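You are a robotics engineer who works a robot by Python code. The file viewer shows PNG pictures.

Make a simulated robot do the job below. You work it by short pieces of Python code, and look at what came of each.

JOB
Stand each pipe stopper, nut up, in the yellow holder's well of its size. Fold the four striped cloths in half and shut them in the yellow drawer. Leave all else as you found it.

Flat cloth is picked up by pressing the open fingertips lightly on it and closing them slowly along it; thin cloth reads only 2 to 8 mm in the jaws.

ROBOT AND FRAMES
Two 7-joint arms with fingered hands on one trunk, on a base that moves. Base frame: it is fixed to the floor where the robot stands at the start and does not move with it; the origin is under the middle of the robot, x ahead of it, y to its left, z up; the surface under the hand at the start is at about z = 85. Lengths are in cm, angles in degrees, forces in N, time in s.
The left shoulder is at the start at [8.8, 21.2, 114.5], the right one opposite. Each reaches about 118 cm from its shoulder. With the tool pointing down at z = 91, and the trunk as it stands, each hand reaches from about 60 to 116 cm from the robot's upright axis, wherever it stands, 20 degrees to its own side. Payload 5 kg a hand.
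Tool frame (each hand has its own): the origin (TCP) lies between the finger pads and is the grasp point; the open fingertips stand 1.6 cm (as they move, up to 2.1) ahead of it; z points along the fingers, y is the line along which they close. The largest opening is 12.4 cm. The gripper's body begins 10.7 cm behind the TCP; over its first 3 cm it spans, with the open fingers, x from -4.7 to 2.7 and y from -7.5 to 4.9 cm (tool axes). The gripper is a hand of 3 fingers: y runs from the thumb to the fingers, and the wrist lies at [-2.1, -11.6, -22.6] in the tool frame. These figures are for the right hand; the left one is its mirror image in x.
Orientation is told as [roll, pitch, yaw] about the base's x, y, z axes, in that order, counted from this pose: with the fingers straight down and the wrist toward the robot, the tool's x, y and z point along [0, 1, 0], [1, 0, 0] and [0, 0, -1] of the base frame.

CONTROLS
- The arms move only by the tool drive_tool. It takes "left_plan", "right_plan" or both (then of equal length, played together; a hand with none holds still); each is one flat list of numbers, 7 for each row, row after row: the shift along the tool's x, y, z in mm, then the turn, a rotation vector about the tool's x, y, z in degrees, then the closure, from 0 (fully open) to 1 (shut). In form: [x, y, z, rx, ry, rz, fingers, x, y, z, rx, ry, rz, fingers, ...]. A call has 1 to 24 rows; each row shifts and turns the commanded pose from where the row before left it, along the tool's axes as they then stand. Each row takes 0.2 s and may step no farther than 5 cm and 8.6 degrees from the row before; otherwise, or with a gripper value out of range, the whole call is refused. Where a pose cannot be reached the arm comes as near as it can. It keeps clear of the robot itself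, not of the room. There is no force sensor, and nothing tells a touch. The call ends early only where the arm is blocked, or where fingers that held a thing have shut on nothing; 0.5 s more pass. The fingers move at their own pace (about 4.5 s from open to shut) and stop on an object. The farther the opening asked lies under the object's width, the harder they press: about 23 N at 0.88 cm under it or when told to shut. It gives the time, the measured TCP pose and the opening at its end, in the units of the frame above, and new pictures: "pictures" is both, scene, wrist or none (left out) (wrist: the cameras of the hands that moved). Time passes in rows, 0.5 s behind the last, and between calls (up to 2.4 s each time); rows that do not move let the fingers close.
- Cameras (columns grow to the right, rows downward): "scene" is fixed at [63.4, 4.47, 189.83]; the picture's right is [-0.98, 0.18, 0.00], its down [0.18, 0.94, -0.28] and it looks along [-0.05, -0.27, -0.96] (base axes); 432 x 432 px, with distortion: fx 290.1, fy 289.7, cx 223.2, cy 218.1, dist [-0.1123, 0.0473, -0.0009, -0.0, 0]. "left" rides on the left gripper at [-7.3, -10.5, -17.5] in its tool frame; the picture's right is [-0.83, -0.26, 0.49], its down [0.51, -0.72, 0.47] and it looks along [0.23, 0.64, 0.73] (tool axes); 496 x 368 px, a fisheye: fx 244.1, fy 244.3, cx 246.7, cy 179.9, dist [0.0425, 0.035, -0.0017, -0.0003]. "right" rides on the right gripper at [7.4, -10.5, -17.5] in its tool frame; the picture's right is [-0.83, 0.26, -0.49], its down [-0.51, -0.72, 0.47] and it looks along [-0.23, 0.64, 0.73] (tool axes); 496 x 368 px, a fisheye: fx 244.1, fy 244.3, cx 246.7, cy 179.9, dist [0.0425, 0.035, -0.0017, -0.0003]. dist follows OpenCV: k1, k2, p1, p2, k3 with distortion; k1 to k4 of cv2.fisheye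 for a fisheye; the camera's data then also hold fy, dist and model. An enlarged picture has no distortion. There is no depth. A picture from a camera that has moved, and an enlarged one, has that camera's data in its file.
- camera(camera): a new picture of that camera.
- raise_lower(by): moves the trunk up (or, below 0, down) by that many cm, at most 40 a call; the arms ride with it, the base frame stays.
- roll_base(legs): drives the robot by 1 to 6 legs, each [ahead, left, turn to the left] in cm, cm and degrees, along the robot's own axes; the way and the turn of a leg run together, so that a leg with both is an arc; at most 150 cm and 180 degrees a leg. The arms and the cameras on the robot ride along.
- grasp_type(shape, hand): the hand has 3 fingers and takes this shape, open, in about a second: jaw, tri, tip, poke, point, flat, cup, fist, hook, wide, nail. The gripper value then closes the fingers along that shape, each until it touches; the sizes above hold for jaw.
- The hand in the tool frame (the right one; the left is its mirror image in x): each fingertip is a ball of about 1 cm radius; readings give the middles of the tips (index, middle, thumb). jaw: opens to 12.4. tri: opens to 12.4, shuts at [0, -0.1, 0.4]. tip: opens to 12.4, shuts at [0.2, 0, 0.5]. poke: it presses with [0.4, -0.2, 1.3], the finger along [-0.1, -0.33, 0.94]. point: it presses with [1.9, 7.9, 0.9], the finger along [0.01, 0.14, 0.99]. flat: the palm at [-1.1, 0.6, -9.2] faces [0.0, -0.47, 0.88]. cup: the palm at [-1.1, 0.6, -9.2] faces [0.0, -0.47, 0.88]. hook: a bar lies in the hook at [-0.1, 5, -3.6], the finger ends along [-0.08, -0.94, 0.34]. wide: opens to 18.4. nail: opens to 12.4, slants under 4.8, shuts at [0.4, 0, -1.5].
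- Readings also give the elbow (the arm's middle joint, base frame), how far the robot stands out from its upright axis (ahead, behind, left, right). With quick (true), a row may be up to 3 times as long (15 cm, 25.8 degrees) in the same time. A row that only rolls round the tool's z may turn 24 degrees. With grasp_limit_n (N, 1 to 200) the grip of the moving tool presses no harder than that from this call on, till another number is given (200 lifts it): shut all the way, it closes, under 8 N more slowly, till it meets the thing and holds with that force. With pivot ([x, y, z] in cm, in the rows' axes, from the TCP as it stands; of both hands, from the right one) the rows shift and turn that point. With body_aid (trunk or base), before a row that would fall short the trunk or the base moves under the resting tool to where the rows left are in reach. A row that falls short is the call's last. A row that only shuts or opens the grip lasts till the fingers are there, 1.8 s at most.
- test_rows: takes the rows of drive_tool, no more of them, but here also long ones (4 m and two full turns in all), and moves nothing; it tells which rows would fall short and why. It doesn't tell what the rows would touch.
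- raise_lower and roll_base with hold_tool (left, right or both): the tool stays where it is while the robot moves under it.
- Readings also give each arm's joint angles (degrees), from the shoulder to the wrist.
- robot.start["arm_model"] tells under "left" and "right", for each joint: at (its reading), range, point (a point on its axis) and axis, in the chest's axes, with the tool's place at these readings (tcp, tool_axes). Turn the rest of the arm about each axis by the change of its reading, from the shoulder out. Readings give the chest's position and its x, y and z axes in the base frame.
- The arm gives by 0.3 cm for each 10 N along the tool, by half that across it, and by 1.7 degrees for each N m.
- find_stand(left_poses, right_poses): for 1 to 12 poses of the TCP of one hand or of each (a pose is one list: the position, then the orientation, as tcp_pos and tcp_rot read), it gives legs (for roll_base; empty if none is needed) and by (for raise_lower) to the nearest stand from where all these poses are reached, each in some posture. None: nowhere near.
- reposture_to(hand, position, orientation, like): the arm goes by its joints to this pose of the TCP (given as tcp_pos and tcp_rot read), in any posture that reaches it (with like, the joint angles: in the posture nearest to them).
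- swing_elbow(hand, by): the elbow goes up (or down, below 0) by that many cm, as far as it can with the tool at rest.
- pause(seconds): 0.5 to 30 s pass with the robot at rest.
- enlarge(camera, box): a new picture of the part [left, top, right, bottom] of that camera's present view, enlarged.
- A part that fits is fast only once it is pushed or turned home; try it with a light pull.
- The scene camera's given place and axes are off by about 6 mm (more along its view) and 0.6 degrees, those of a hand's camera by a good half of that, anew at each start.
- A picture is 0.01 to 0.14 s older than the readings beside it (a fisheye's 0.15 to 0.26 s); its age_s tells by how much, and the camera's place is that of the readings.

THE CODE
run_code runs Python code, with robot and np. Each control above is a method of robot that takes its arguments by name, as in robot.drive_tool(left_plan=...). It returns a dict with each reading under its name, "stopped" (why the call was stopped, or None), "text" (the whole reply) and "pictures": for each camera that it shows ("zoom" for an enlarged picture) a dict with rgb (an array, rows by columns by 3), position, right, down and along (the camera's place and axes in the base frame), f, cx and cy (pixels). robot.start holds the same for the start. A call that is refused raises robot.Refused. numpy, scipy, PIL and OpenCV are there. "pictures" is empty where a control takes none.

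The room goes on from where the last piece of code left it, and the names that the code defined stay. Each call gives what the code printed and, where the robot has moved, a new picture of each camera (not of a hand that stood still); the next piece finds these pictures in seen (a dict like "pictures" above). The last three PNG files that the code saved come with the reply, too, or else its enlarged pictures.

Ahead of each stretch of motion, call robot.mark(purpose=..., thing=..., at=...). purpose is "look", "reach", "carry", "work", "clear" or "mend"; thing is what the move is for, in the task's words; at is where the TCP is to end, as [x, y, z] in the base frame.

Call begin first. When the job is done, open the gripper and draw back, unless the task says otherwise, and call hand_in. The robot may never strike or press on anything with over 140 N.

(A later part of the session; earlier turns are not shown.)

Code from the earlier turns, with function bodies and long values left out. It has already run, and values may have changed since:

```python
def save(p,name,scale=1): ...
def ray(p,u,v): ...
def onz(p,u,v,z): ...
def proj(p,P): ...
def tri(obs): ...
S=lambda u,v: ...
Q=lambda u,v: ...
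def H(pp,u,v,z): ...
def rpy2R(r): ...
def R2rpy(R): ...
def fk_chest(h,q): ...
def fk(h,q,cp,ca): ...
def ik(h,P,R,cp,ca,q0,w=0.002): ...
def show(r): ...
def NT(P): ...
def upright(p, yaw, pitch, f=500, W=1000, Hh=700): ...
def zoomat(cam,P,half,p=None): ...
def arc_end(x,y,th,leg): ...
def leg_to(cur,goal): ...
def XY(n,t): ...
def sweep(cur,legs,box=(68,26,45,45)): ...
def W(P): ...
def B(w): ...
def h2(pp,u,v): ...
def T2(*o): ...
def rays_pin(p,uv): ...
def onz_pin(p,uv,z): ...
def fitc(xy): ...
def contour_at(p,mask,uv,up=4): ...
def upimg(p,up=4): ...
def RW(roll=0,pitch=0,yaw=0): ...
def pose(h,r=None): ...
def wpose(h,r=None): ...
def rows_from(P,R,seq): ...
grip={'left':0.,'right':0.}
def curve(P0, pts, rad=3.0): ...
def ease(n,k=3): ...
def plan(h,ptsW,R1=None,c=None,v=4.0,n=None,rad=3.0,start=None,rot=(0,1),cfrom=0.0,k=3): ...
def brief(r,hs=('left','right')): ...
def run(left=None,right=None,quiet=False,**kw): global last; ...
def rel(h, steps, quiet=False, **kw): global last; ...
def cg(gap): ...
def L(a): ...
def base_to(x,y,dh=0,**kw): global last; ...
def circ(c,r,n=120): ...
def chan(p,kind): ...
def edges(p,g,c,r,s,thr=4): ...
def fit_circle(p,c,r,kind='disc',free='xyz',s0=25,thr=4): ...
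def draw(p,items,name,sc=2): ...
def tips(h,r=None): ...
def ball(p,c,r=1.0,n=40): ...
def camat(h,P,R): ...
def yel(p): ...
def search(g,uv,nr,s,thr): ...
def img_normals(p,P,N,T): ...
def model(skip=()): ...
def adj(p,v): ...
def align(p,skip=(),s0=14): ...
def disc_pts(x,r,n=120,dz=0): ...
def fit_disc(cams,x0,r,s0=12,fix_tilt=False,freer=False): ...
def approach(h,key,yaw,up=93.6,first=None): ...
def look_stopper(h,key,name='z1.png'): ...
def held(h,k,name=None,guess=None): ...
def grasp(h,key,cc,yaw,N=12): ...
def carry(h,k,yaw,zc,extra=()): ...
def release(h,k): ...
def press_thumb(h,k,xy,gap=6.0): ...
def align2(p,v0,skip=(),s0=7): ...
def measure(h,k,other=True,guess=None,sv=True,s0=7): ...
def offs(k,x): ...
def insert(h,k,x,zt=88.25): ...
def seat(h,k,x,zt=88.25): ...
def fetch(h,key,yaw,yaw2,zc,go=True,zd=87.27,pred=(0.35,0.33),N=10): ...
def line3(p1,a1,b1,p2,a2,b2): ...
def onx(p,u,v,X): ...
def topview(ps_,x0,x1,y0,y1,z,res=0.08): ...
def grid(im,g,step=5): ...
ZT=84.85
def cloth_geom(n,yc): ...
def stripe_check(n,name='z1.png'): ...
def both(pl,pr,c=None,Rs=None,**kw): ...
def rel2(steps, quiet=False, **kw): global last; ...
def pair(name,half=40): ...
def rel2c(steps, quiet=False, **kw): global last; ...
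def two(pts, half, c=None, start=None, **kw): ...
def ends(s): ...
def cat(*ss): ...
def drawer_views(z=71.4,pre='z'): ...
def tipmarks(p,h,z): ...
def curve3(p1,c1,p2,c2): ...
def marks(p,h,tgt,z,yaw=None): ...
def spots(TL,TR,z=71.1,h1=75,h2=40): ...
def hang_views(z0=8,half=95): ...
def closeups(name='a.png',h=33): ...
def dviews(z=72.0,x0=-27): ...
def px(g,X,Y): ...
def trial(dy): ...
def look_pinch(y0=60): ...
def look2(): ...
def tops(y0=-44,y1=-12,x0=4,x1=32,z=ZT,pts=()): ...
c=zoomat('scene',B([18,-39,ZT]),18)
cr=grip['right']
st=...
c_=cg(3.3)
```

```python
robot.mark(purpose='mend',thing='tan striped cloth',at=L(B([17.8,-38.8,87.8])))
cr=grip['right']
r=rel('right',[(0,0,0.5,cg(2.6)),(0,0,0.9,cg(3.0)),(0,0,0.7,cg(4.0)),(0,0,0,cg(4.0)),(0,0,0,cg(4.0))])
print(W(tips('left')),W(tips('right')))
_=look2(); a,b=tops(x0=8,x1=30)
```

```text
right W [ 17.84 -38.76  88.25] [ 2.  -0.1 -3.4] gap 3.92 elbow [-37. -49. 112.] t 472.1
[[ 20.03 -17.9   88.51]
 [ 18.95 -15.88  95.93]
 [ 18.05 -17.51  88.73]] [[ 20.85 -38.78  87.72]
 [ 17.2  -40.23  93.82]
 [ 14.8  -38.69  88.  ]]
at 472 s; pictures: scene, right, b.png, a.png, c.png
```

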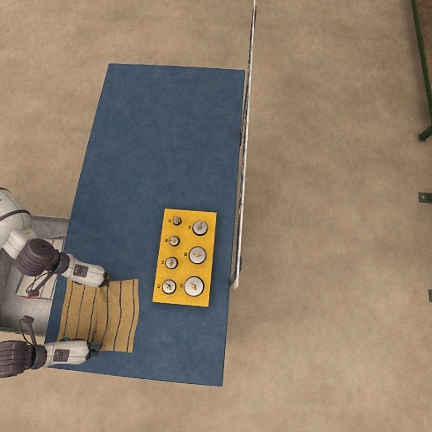

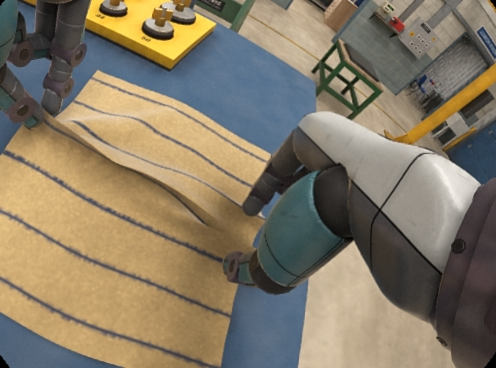

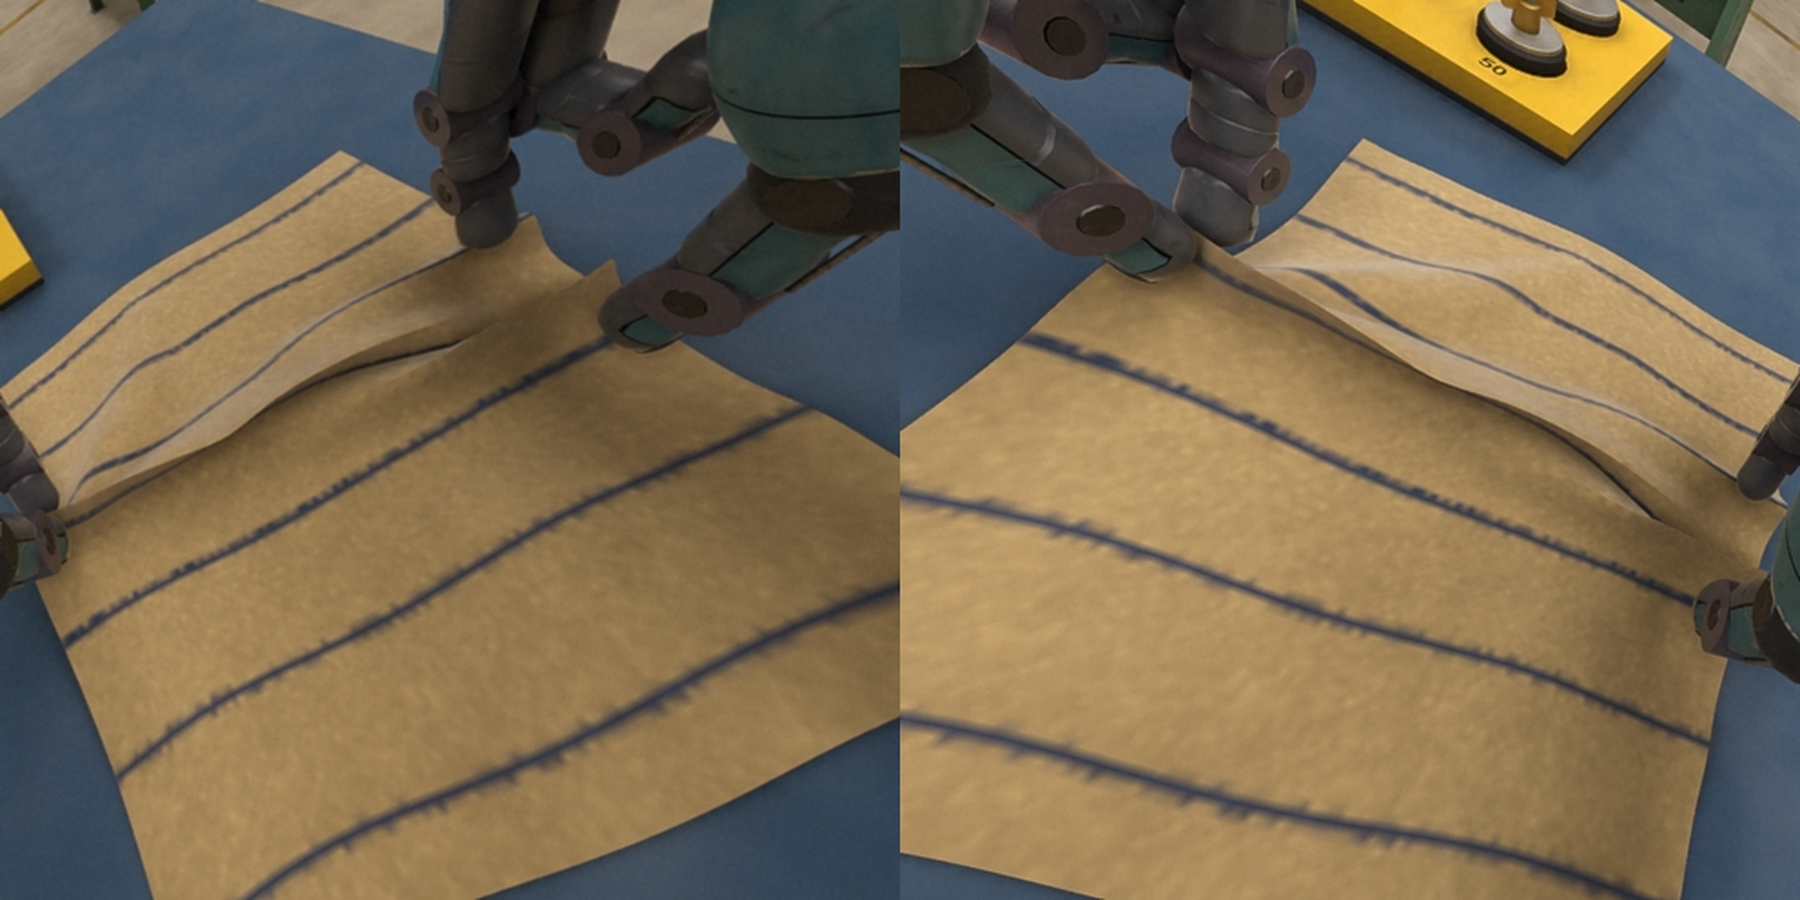

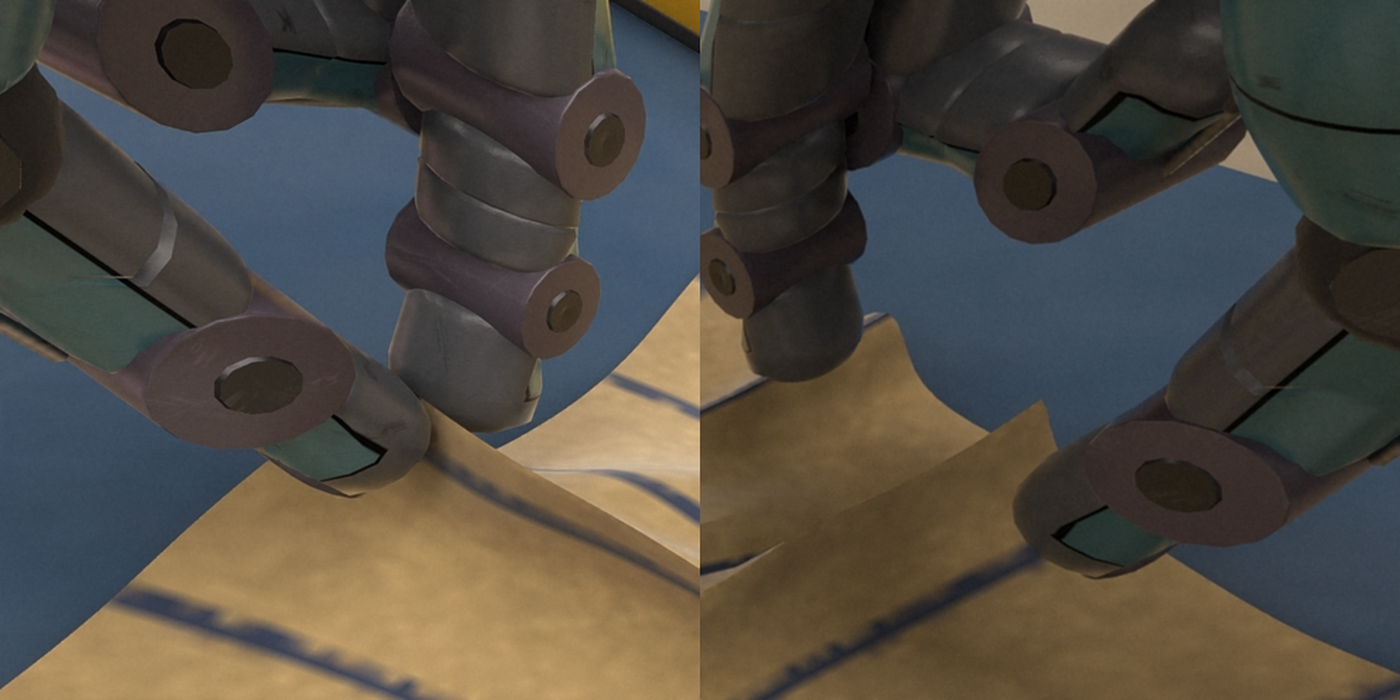

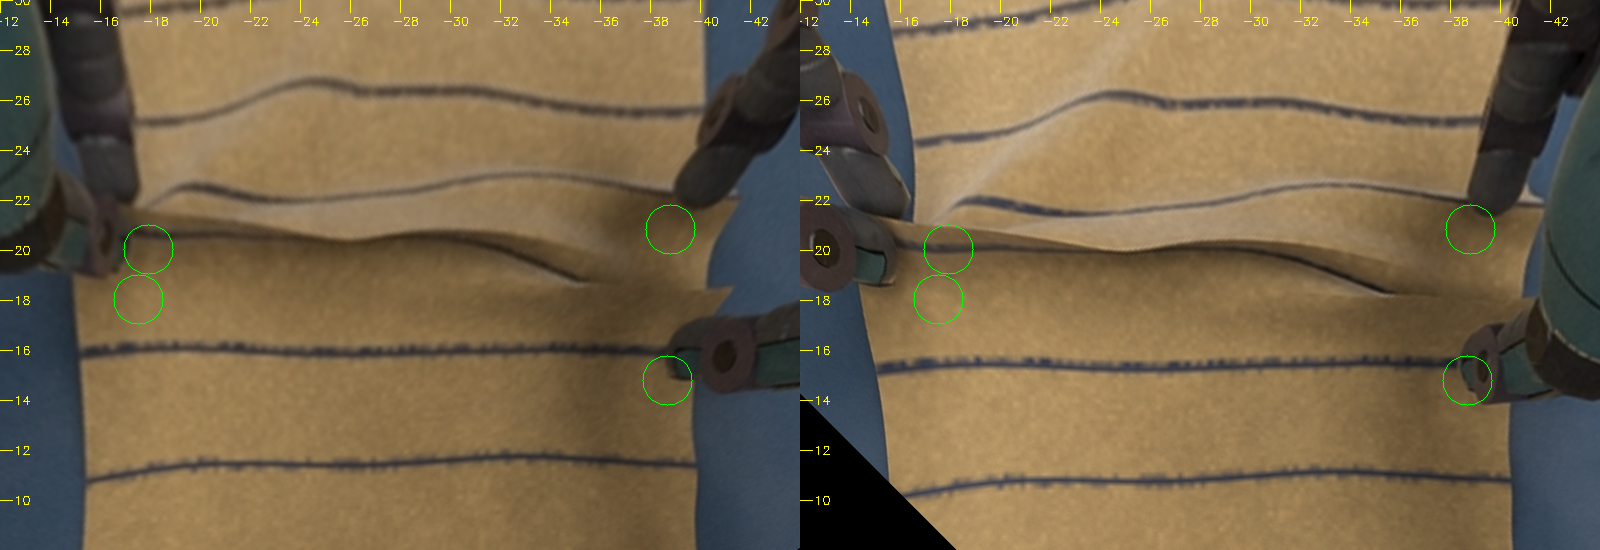

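```python
robot.mark(purpose='work',thing='tan striped cloth',at=L(B([18.15,-38.9,86.2])))
RR2=RW(2,-2,-3.5)
s=plan('right',[[18.15,-38.9,87.9],[18.15,-38.9,86.1]],RR2,cg(3.6),v=0.8,rad=0.3,rot=(0,0.5))
r=run(right=s)
print(W(tips('right')))
_=look2()
```

```text
right W [ 18.09 -38.89  86.59] [ 2.3 -1.7 -3.8] gap 3.81 elbow [-38. -49. 112.] t 473.3
[[ 20.93 -39.02  86.2 ]
 [ 17.46 -40.41  92.19]
 [ 15.17 -38.69  86.2 ]]
at 473 s; pictures: scene, right, b.png, c.png, a.png
```

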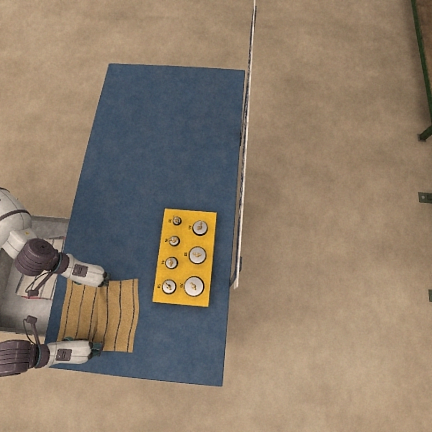

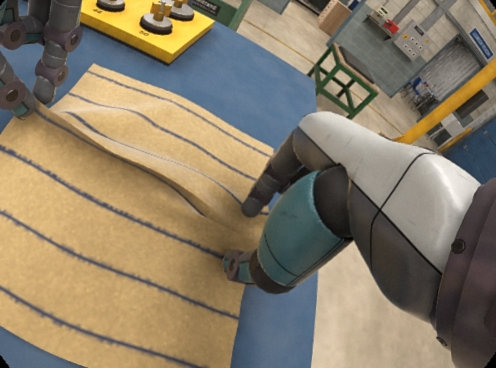

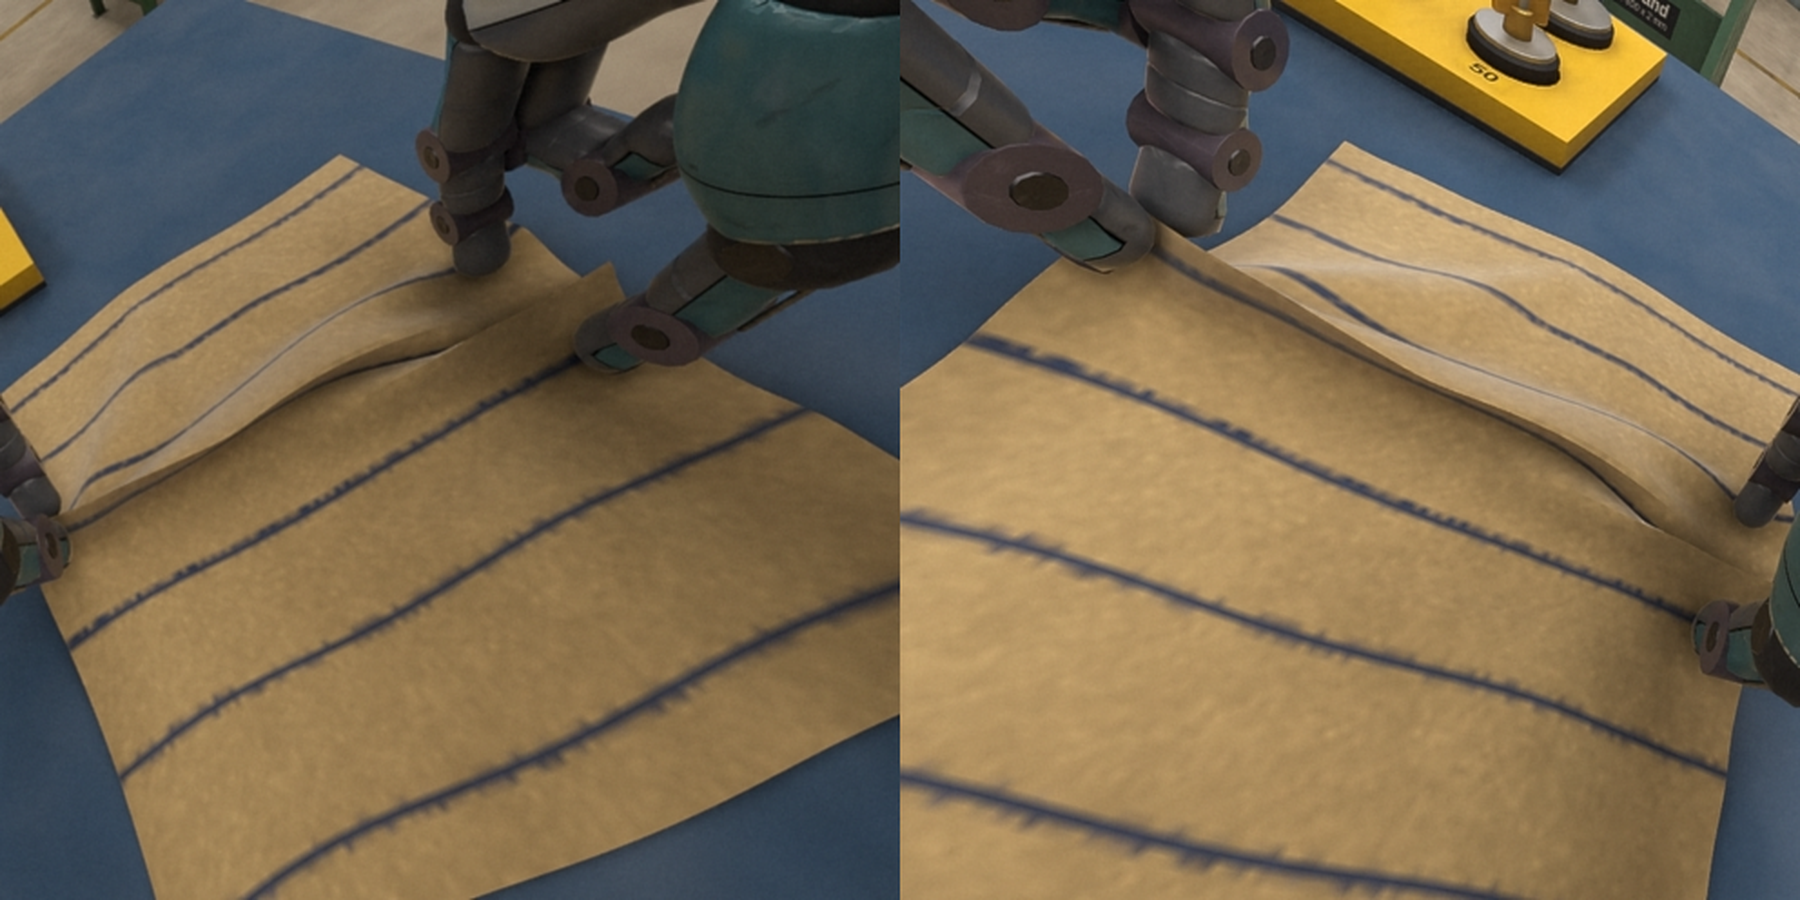

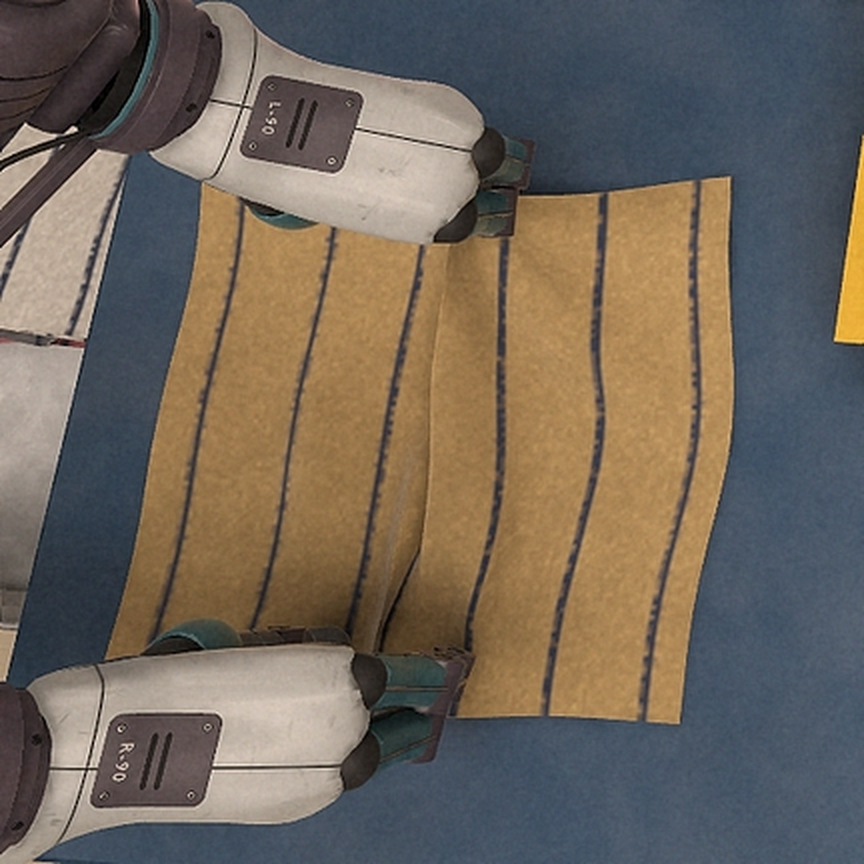

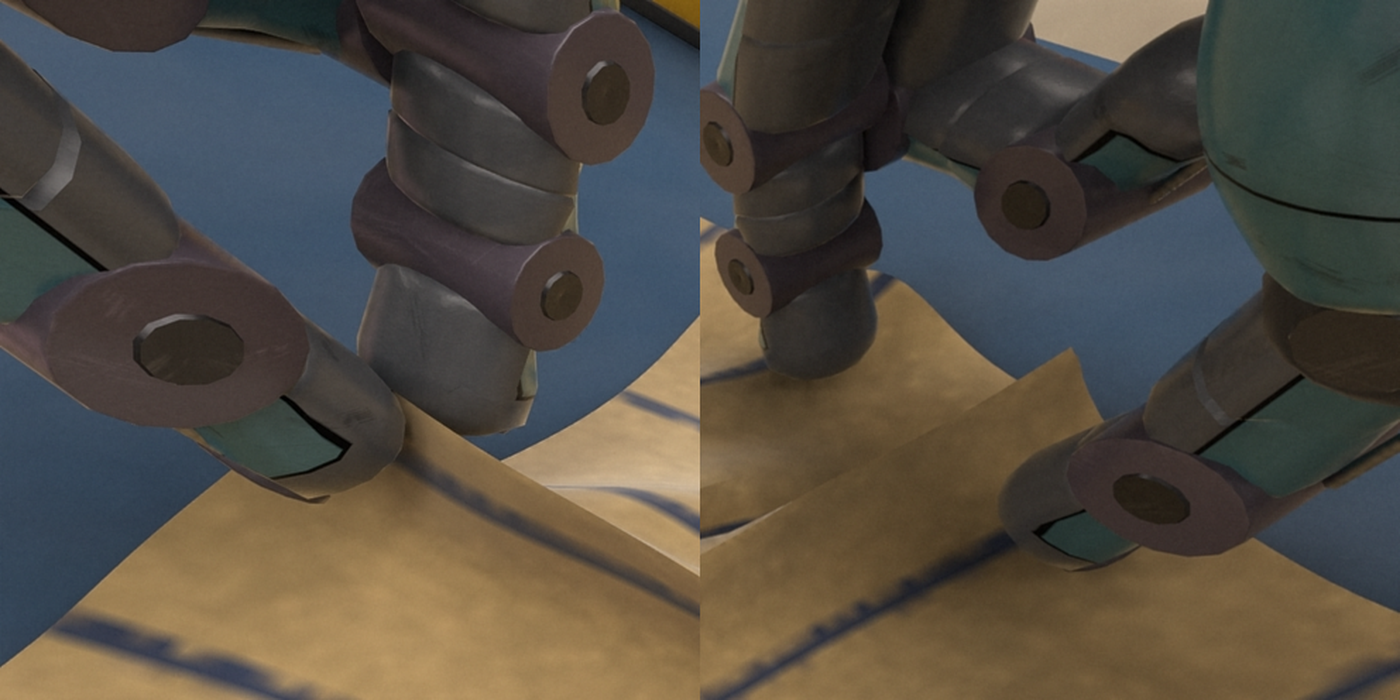

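```python
r=rel('right',[(0,0,0,cg(g_)) for g_ in (3.2,2.8,2.4,2.0)])
print(W(tips('right')))
_=look2()
```

```text
right W [ 18.34 -38.84  86.53] [ 2.3 -2.  -3.9] gap 1.79 elbow [-38. -49. 112.] t 474.9
[[ 20.27 -38.82  86.08]
 [ 17.51 -40.34  92.22]
 [ 16.77 -38.7   86.2 ]]
at 475 s; pictures: scene, right, b.png, c.png, a.png
```

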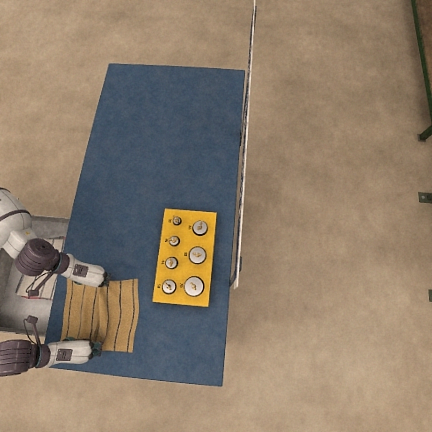

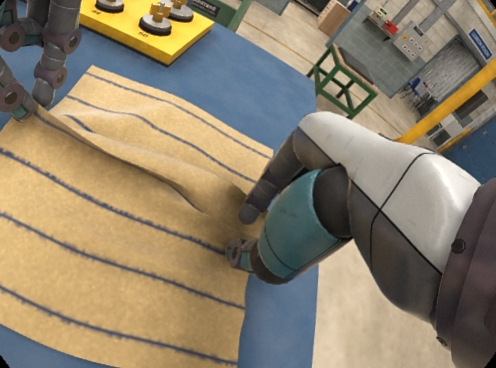

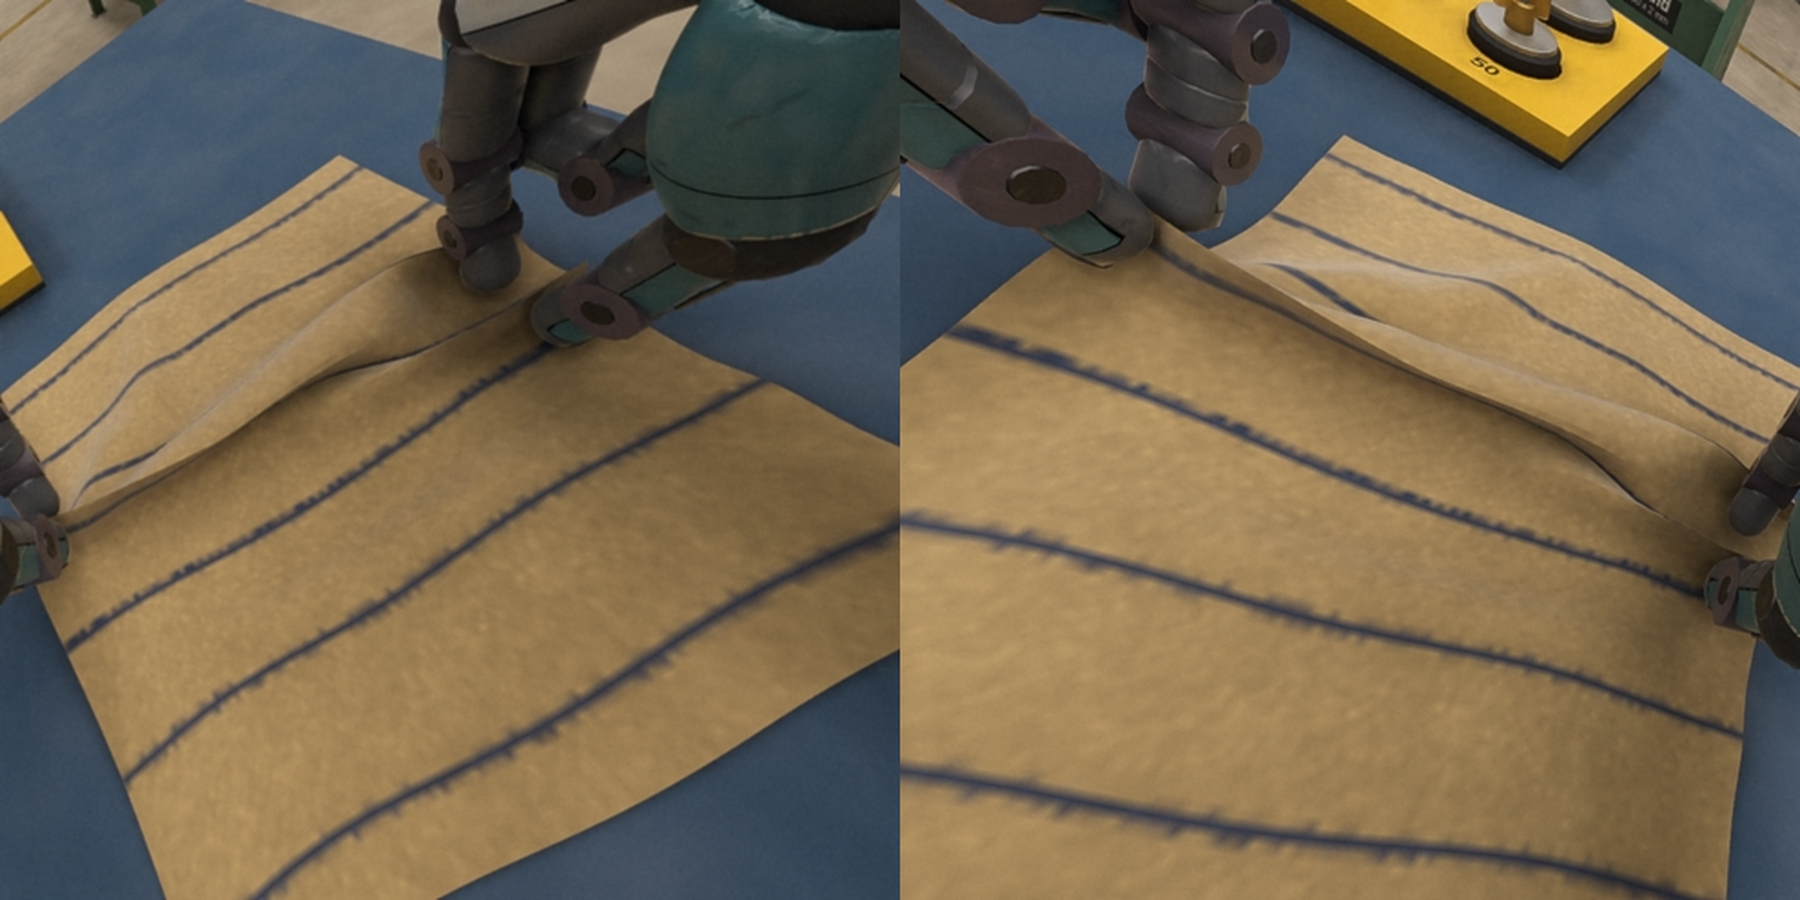

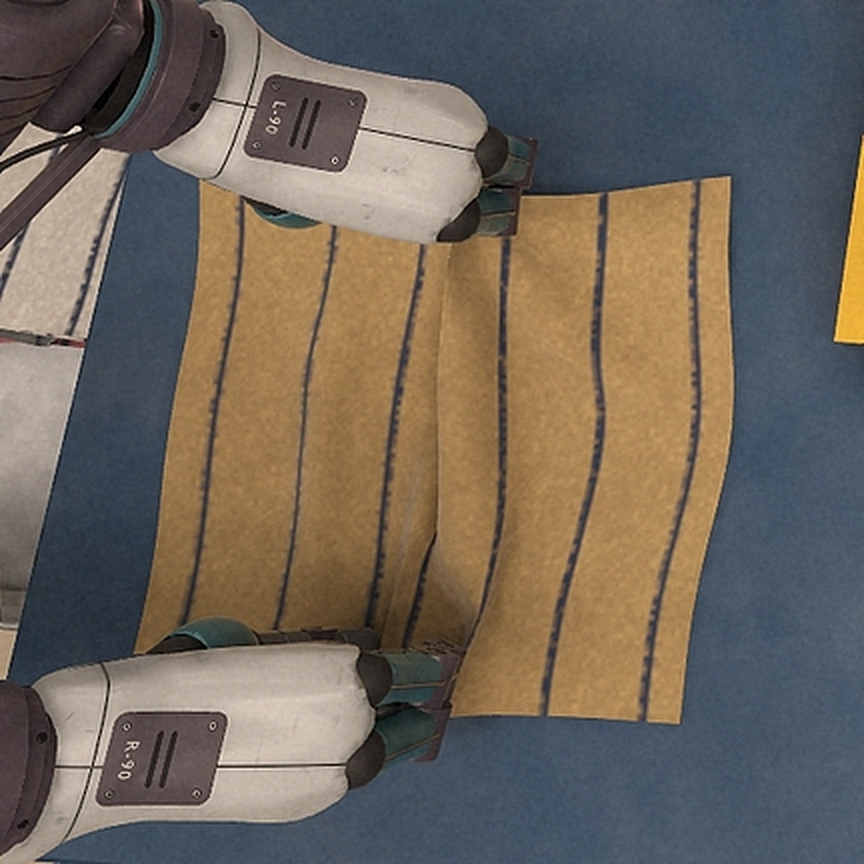

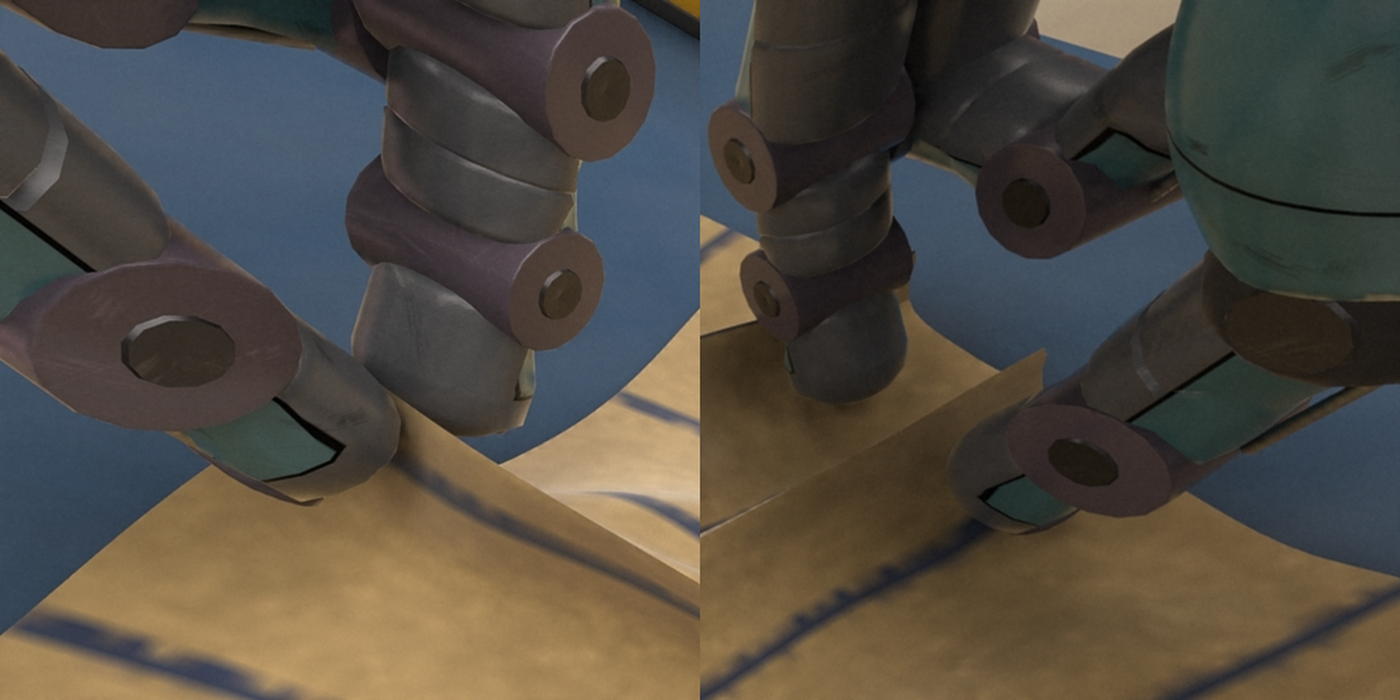

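```python
robot.mark(purpose='mend',thing='tan striped cloth',at=L(B([19.3,-38.9,88.3])))
RR3=RW(2,2,-3.5)
s=plan('right',[[18.35,-38.9,88.3],[19.3,-38.9,88.6]],RR3,cg(3.7),v=1.0,rad=0.5,rot=(0.4,1),cfrom=0.55)
s+= [s[-1]]*2
r=run(right=s)
print(W(tips('right')))
_=look2(); a,b=tops(x0=8,x1=30)
```

```text
right W [ 19.03 -39.05  88.29] [ 1.9  2.  -3.2] gap 3.42 elbow [-36. -47. 114.] t 476.8
[[ 21.78 -39.05  87.69]
 [ 18.69 -40.53  93.95]
 [ 16.12 -38.8   87.96]]
at 477 s; pictures: scene, right, b.png, a.png, c.png
```

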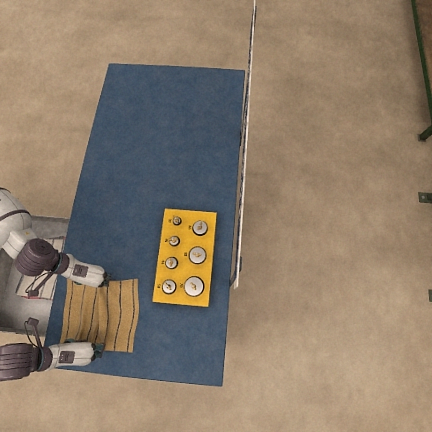

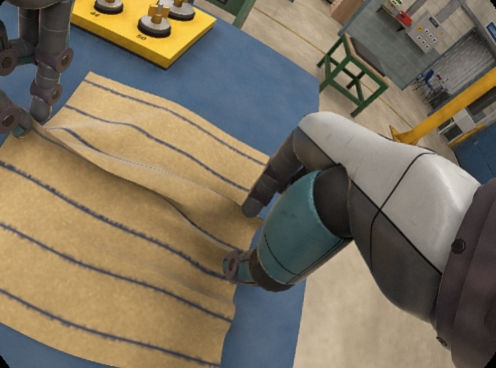

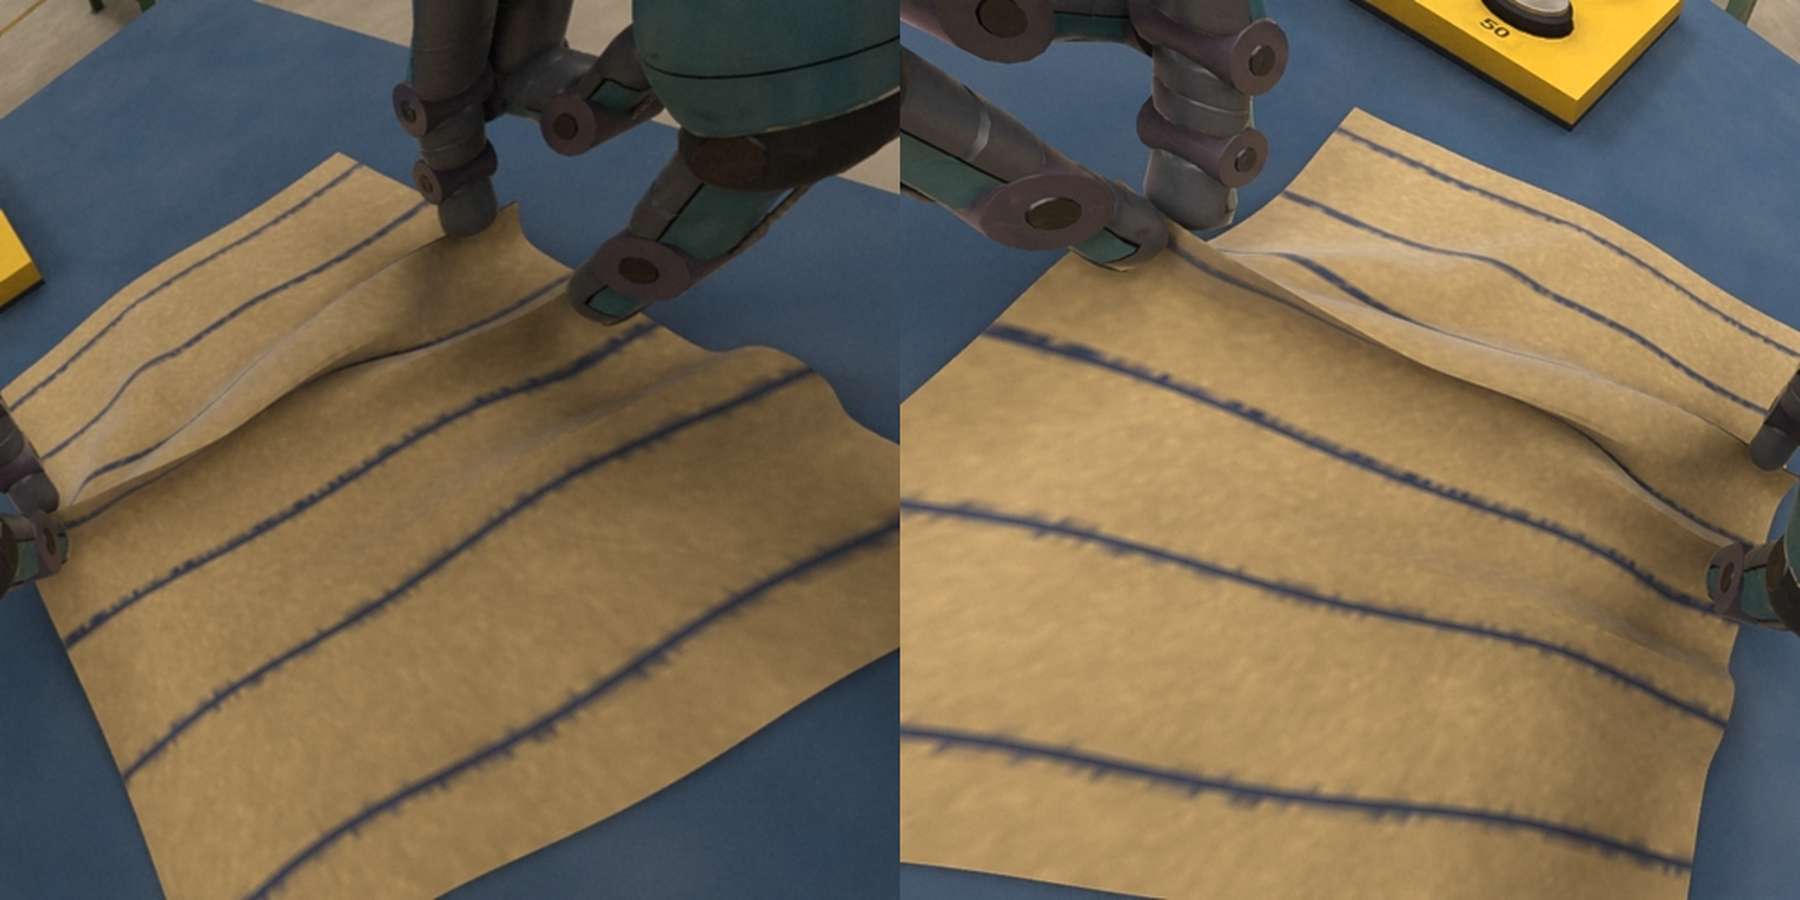

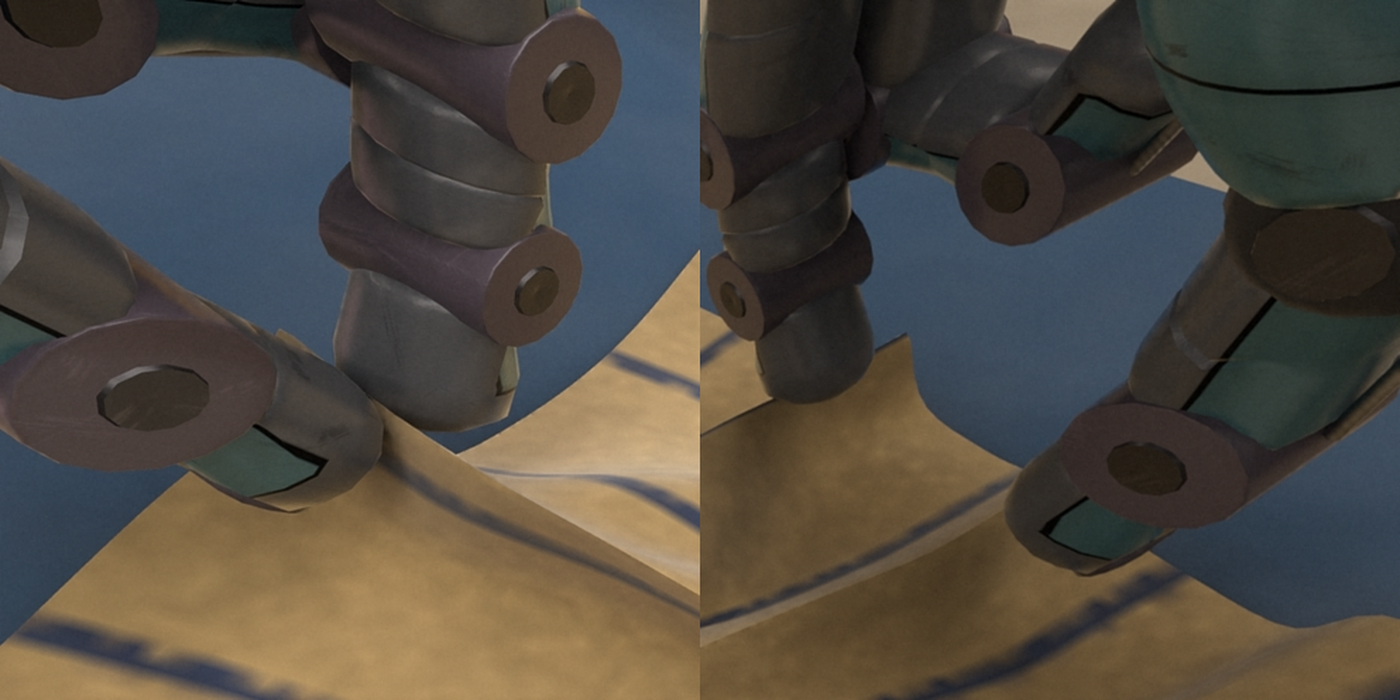

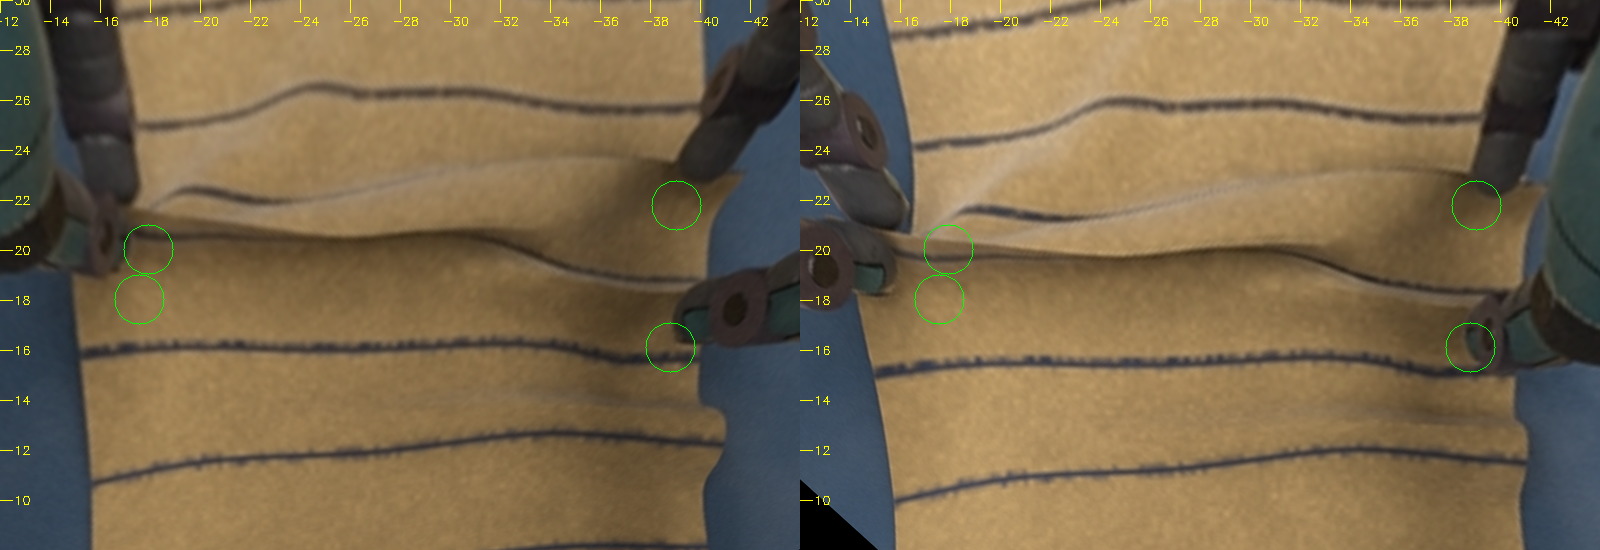

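```python
robot.mark(purpose='work',thing='tan striped cloth',at=L(B([18.5,-39.0,86.2])))
c_=cg(4.5)
r=rel('right',[(-0.3,0,0,c_),(-0.2,0,0,c_),(0,0,-0.9,c_),(0,0,-0.9,c_),(0,0,-0.5,c_),(0,0,0,c_)])
print(W(tips('right')))
_=look2()
```

```text
right W [ 18.62 -38.94  86.55] [ 1.9  1.1 -3.2] gap 4.37 elbow [-36. -47. 113.] t 478.5
[[ 21.55 -38.98  86.06]
 [ 18.19 -40.41  92.2 ]
 [ 15.3  -38.73  86.23]]
at 478 s; pictures: scene, right, b.png, c.png, a.png
```

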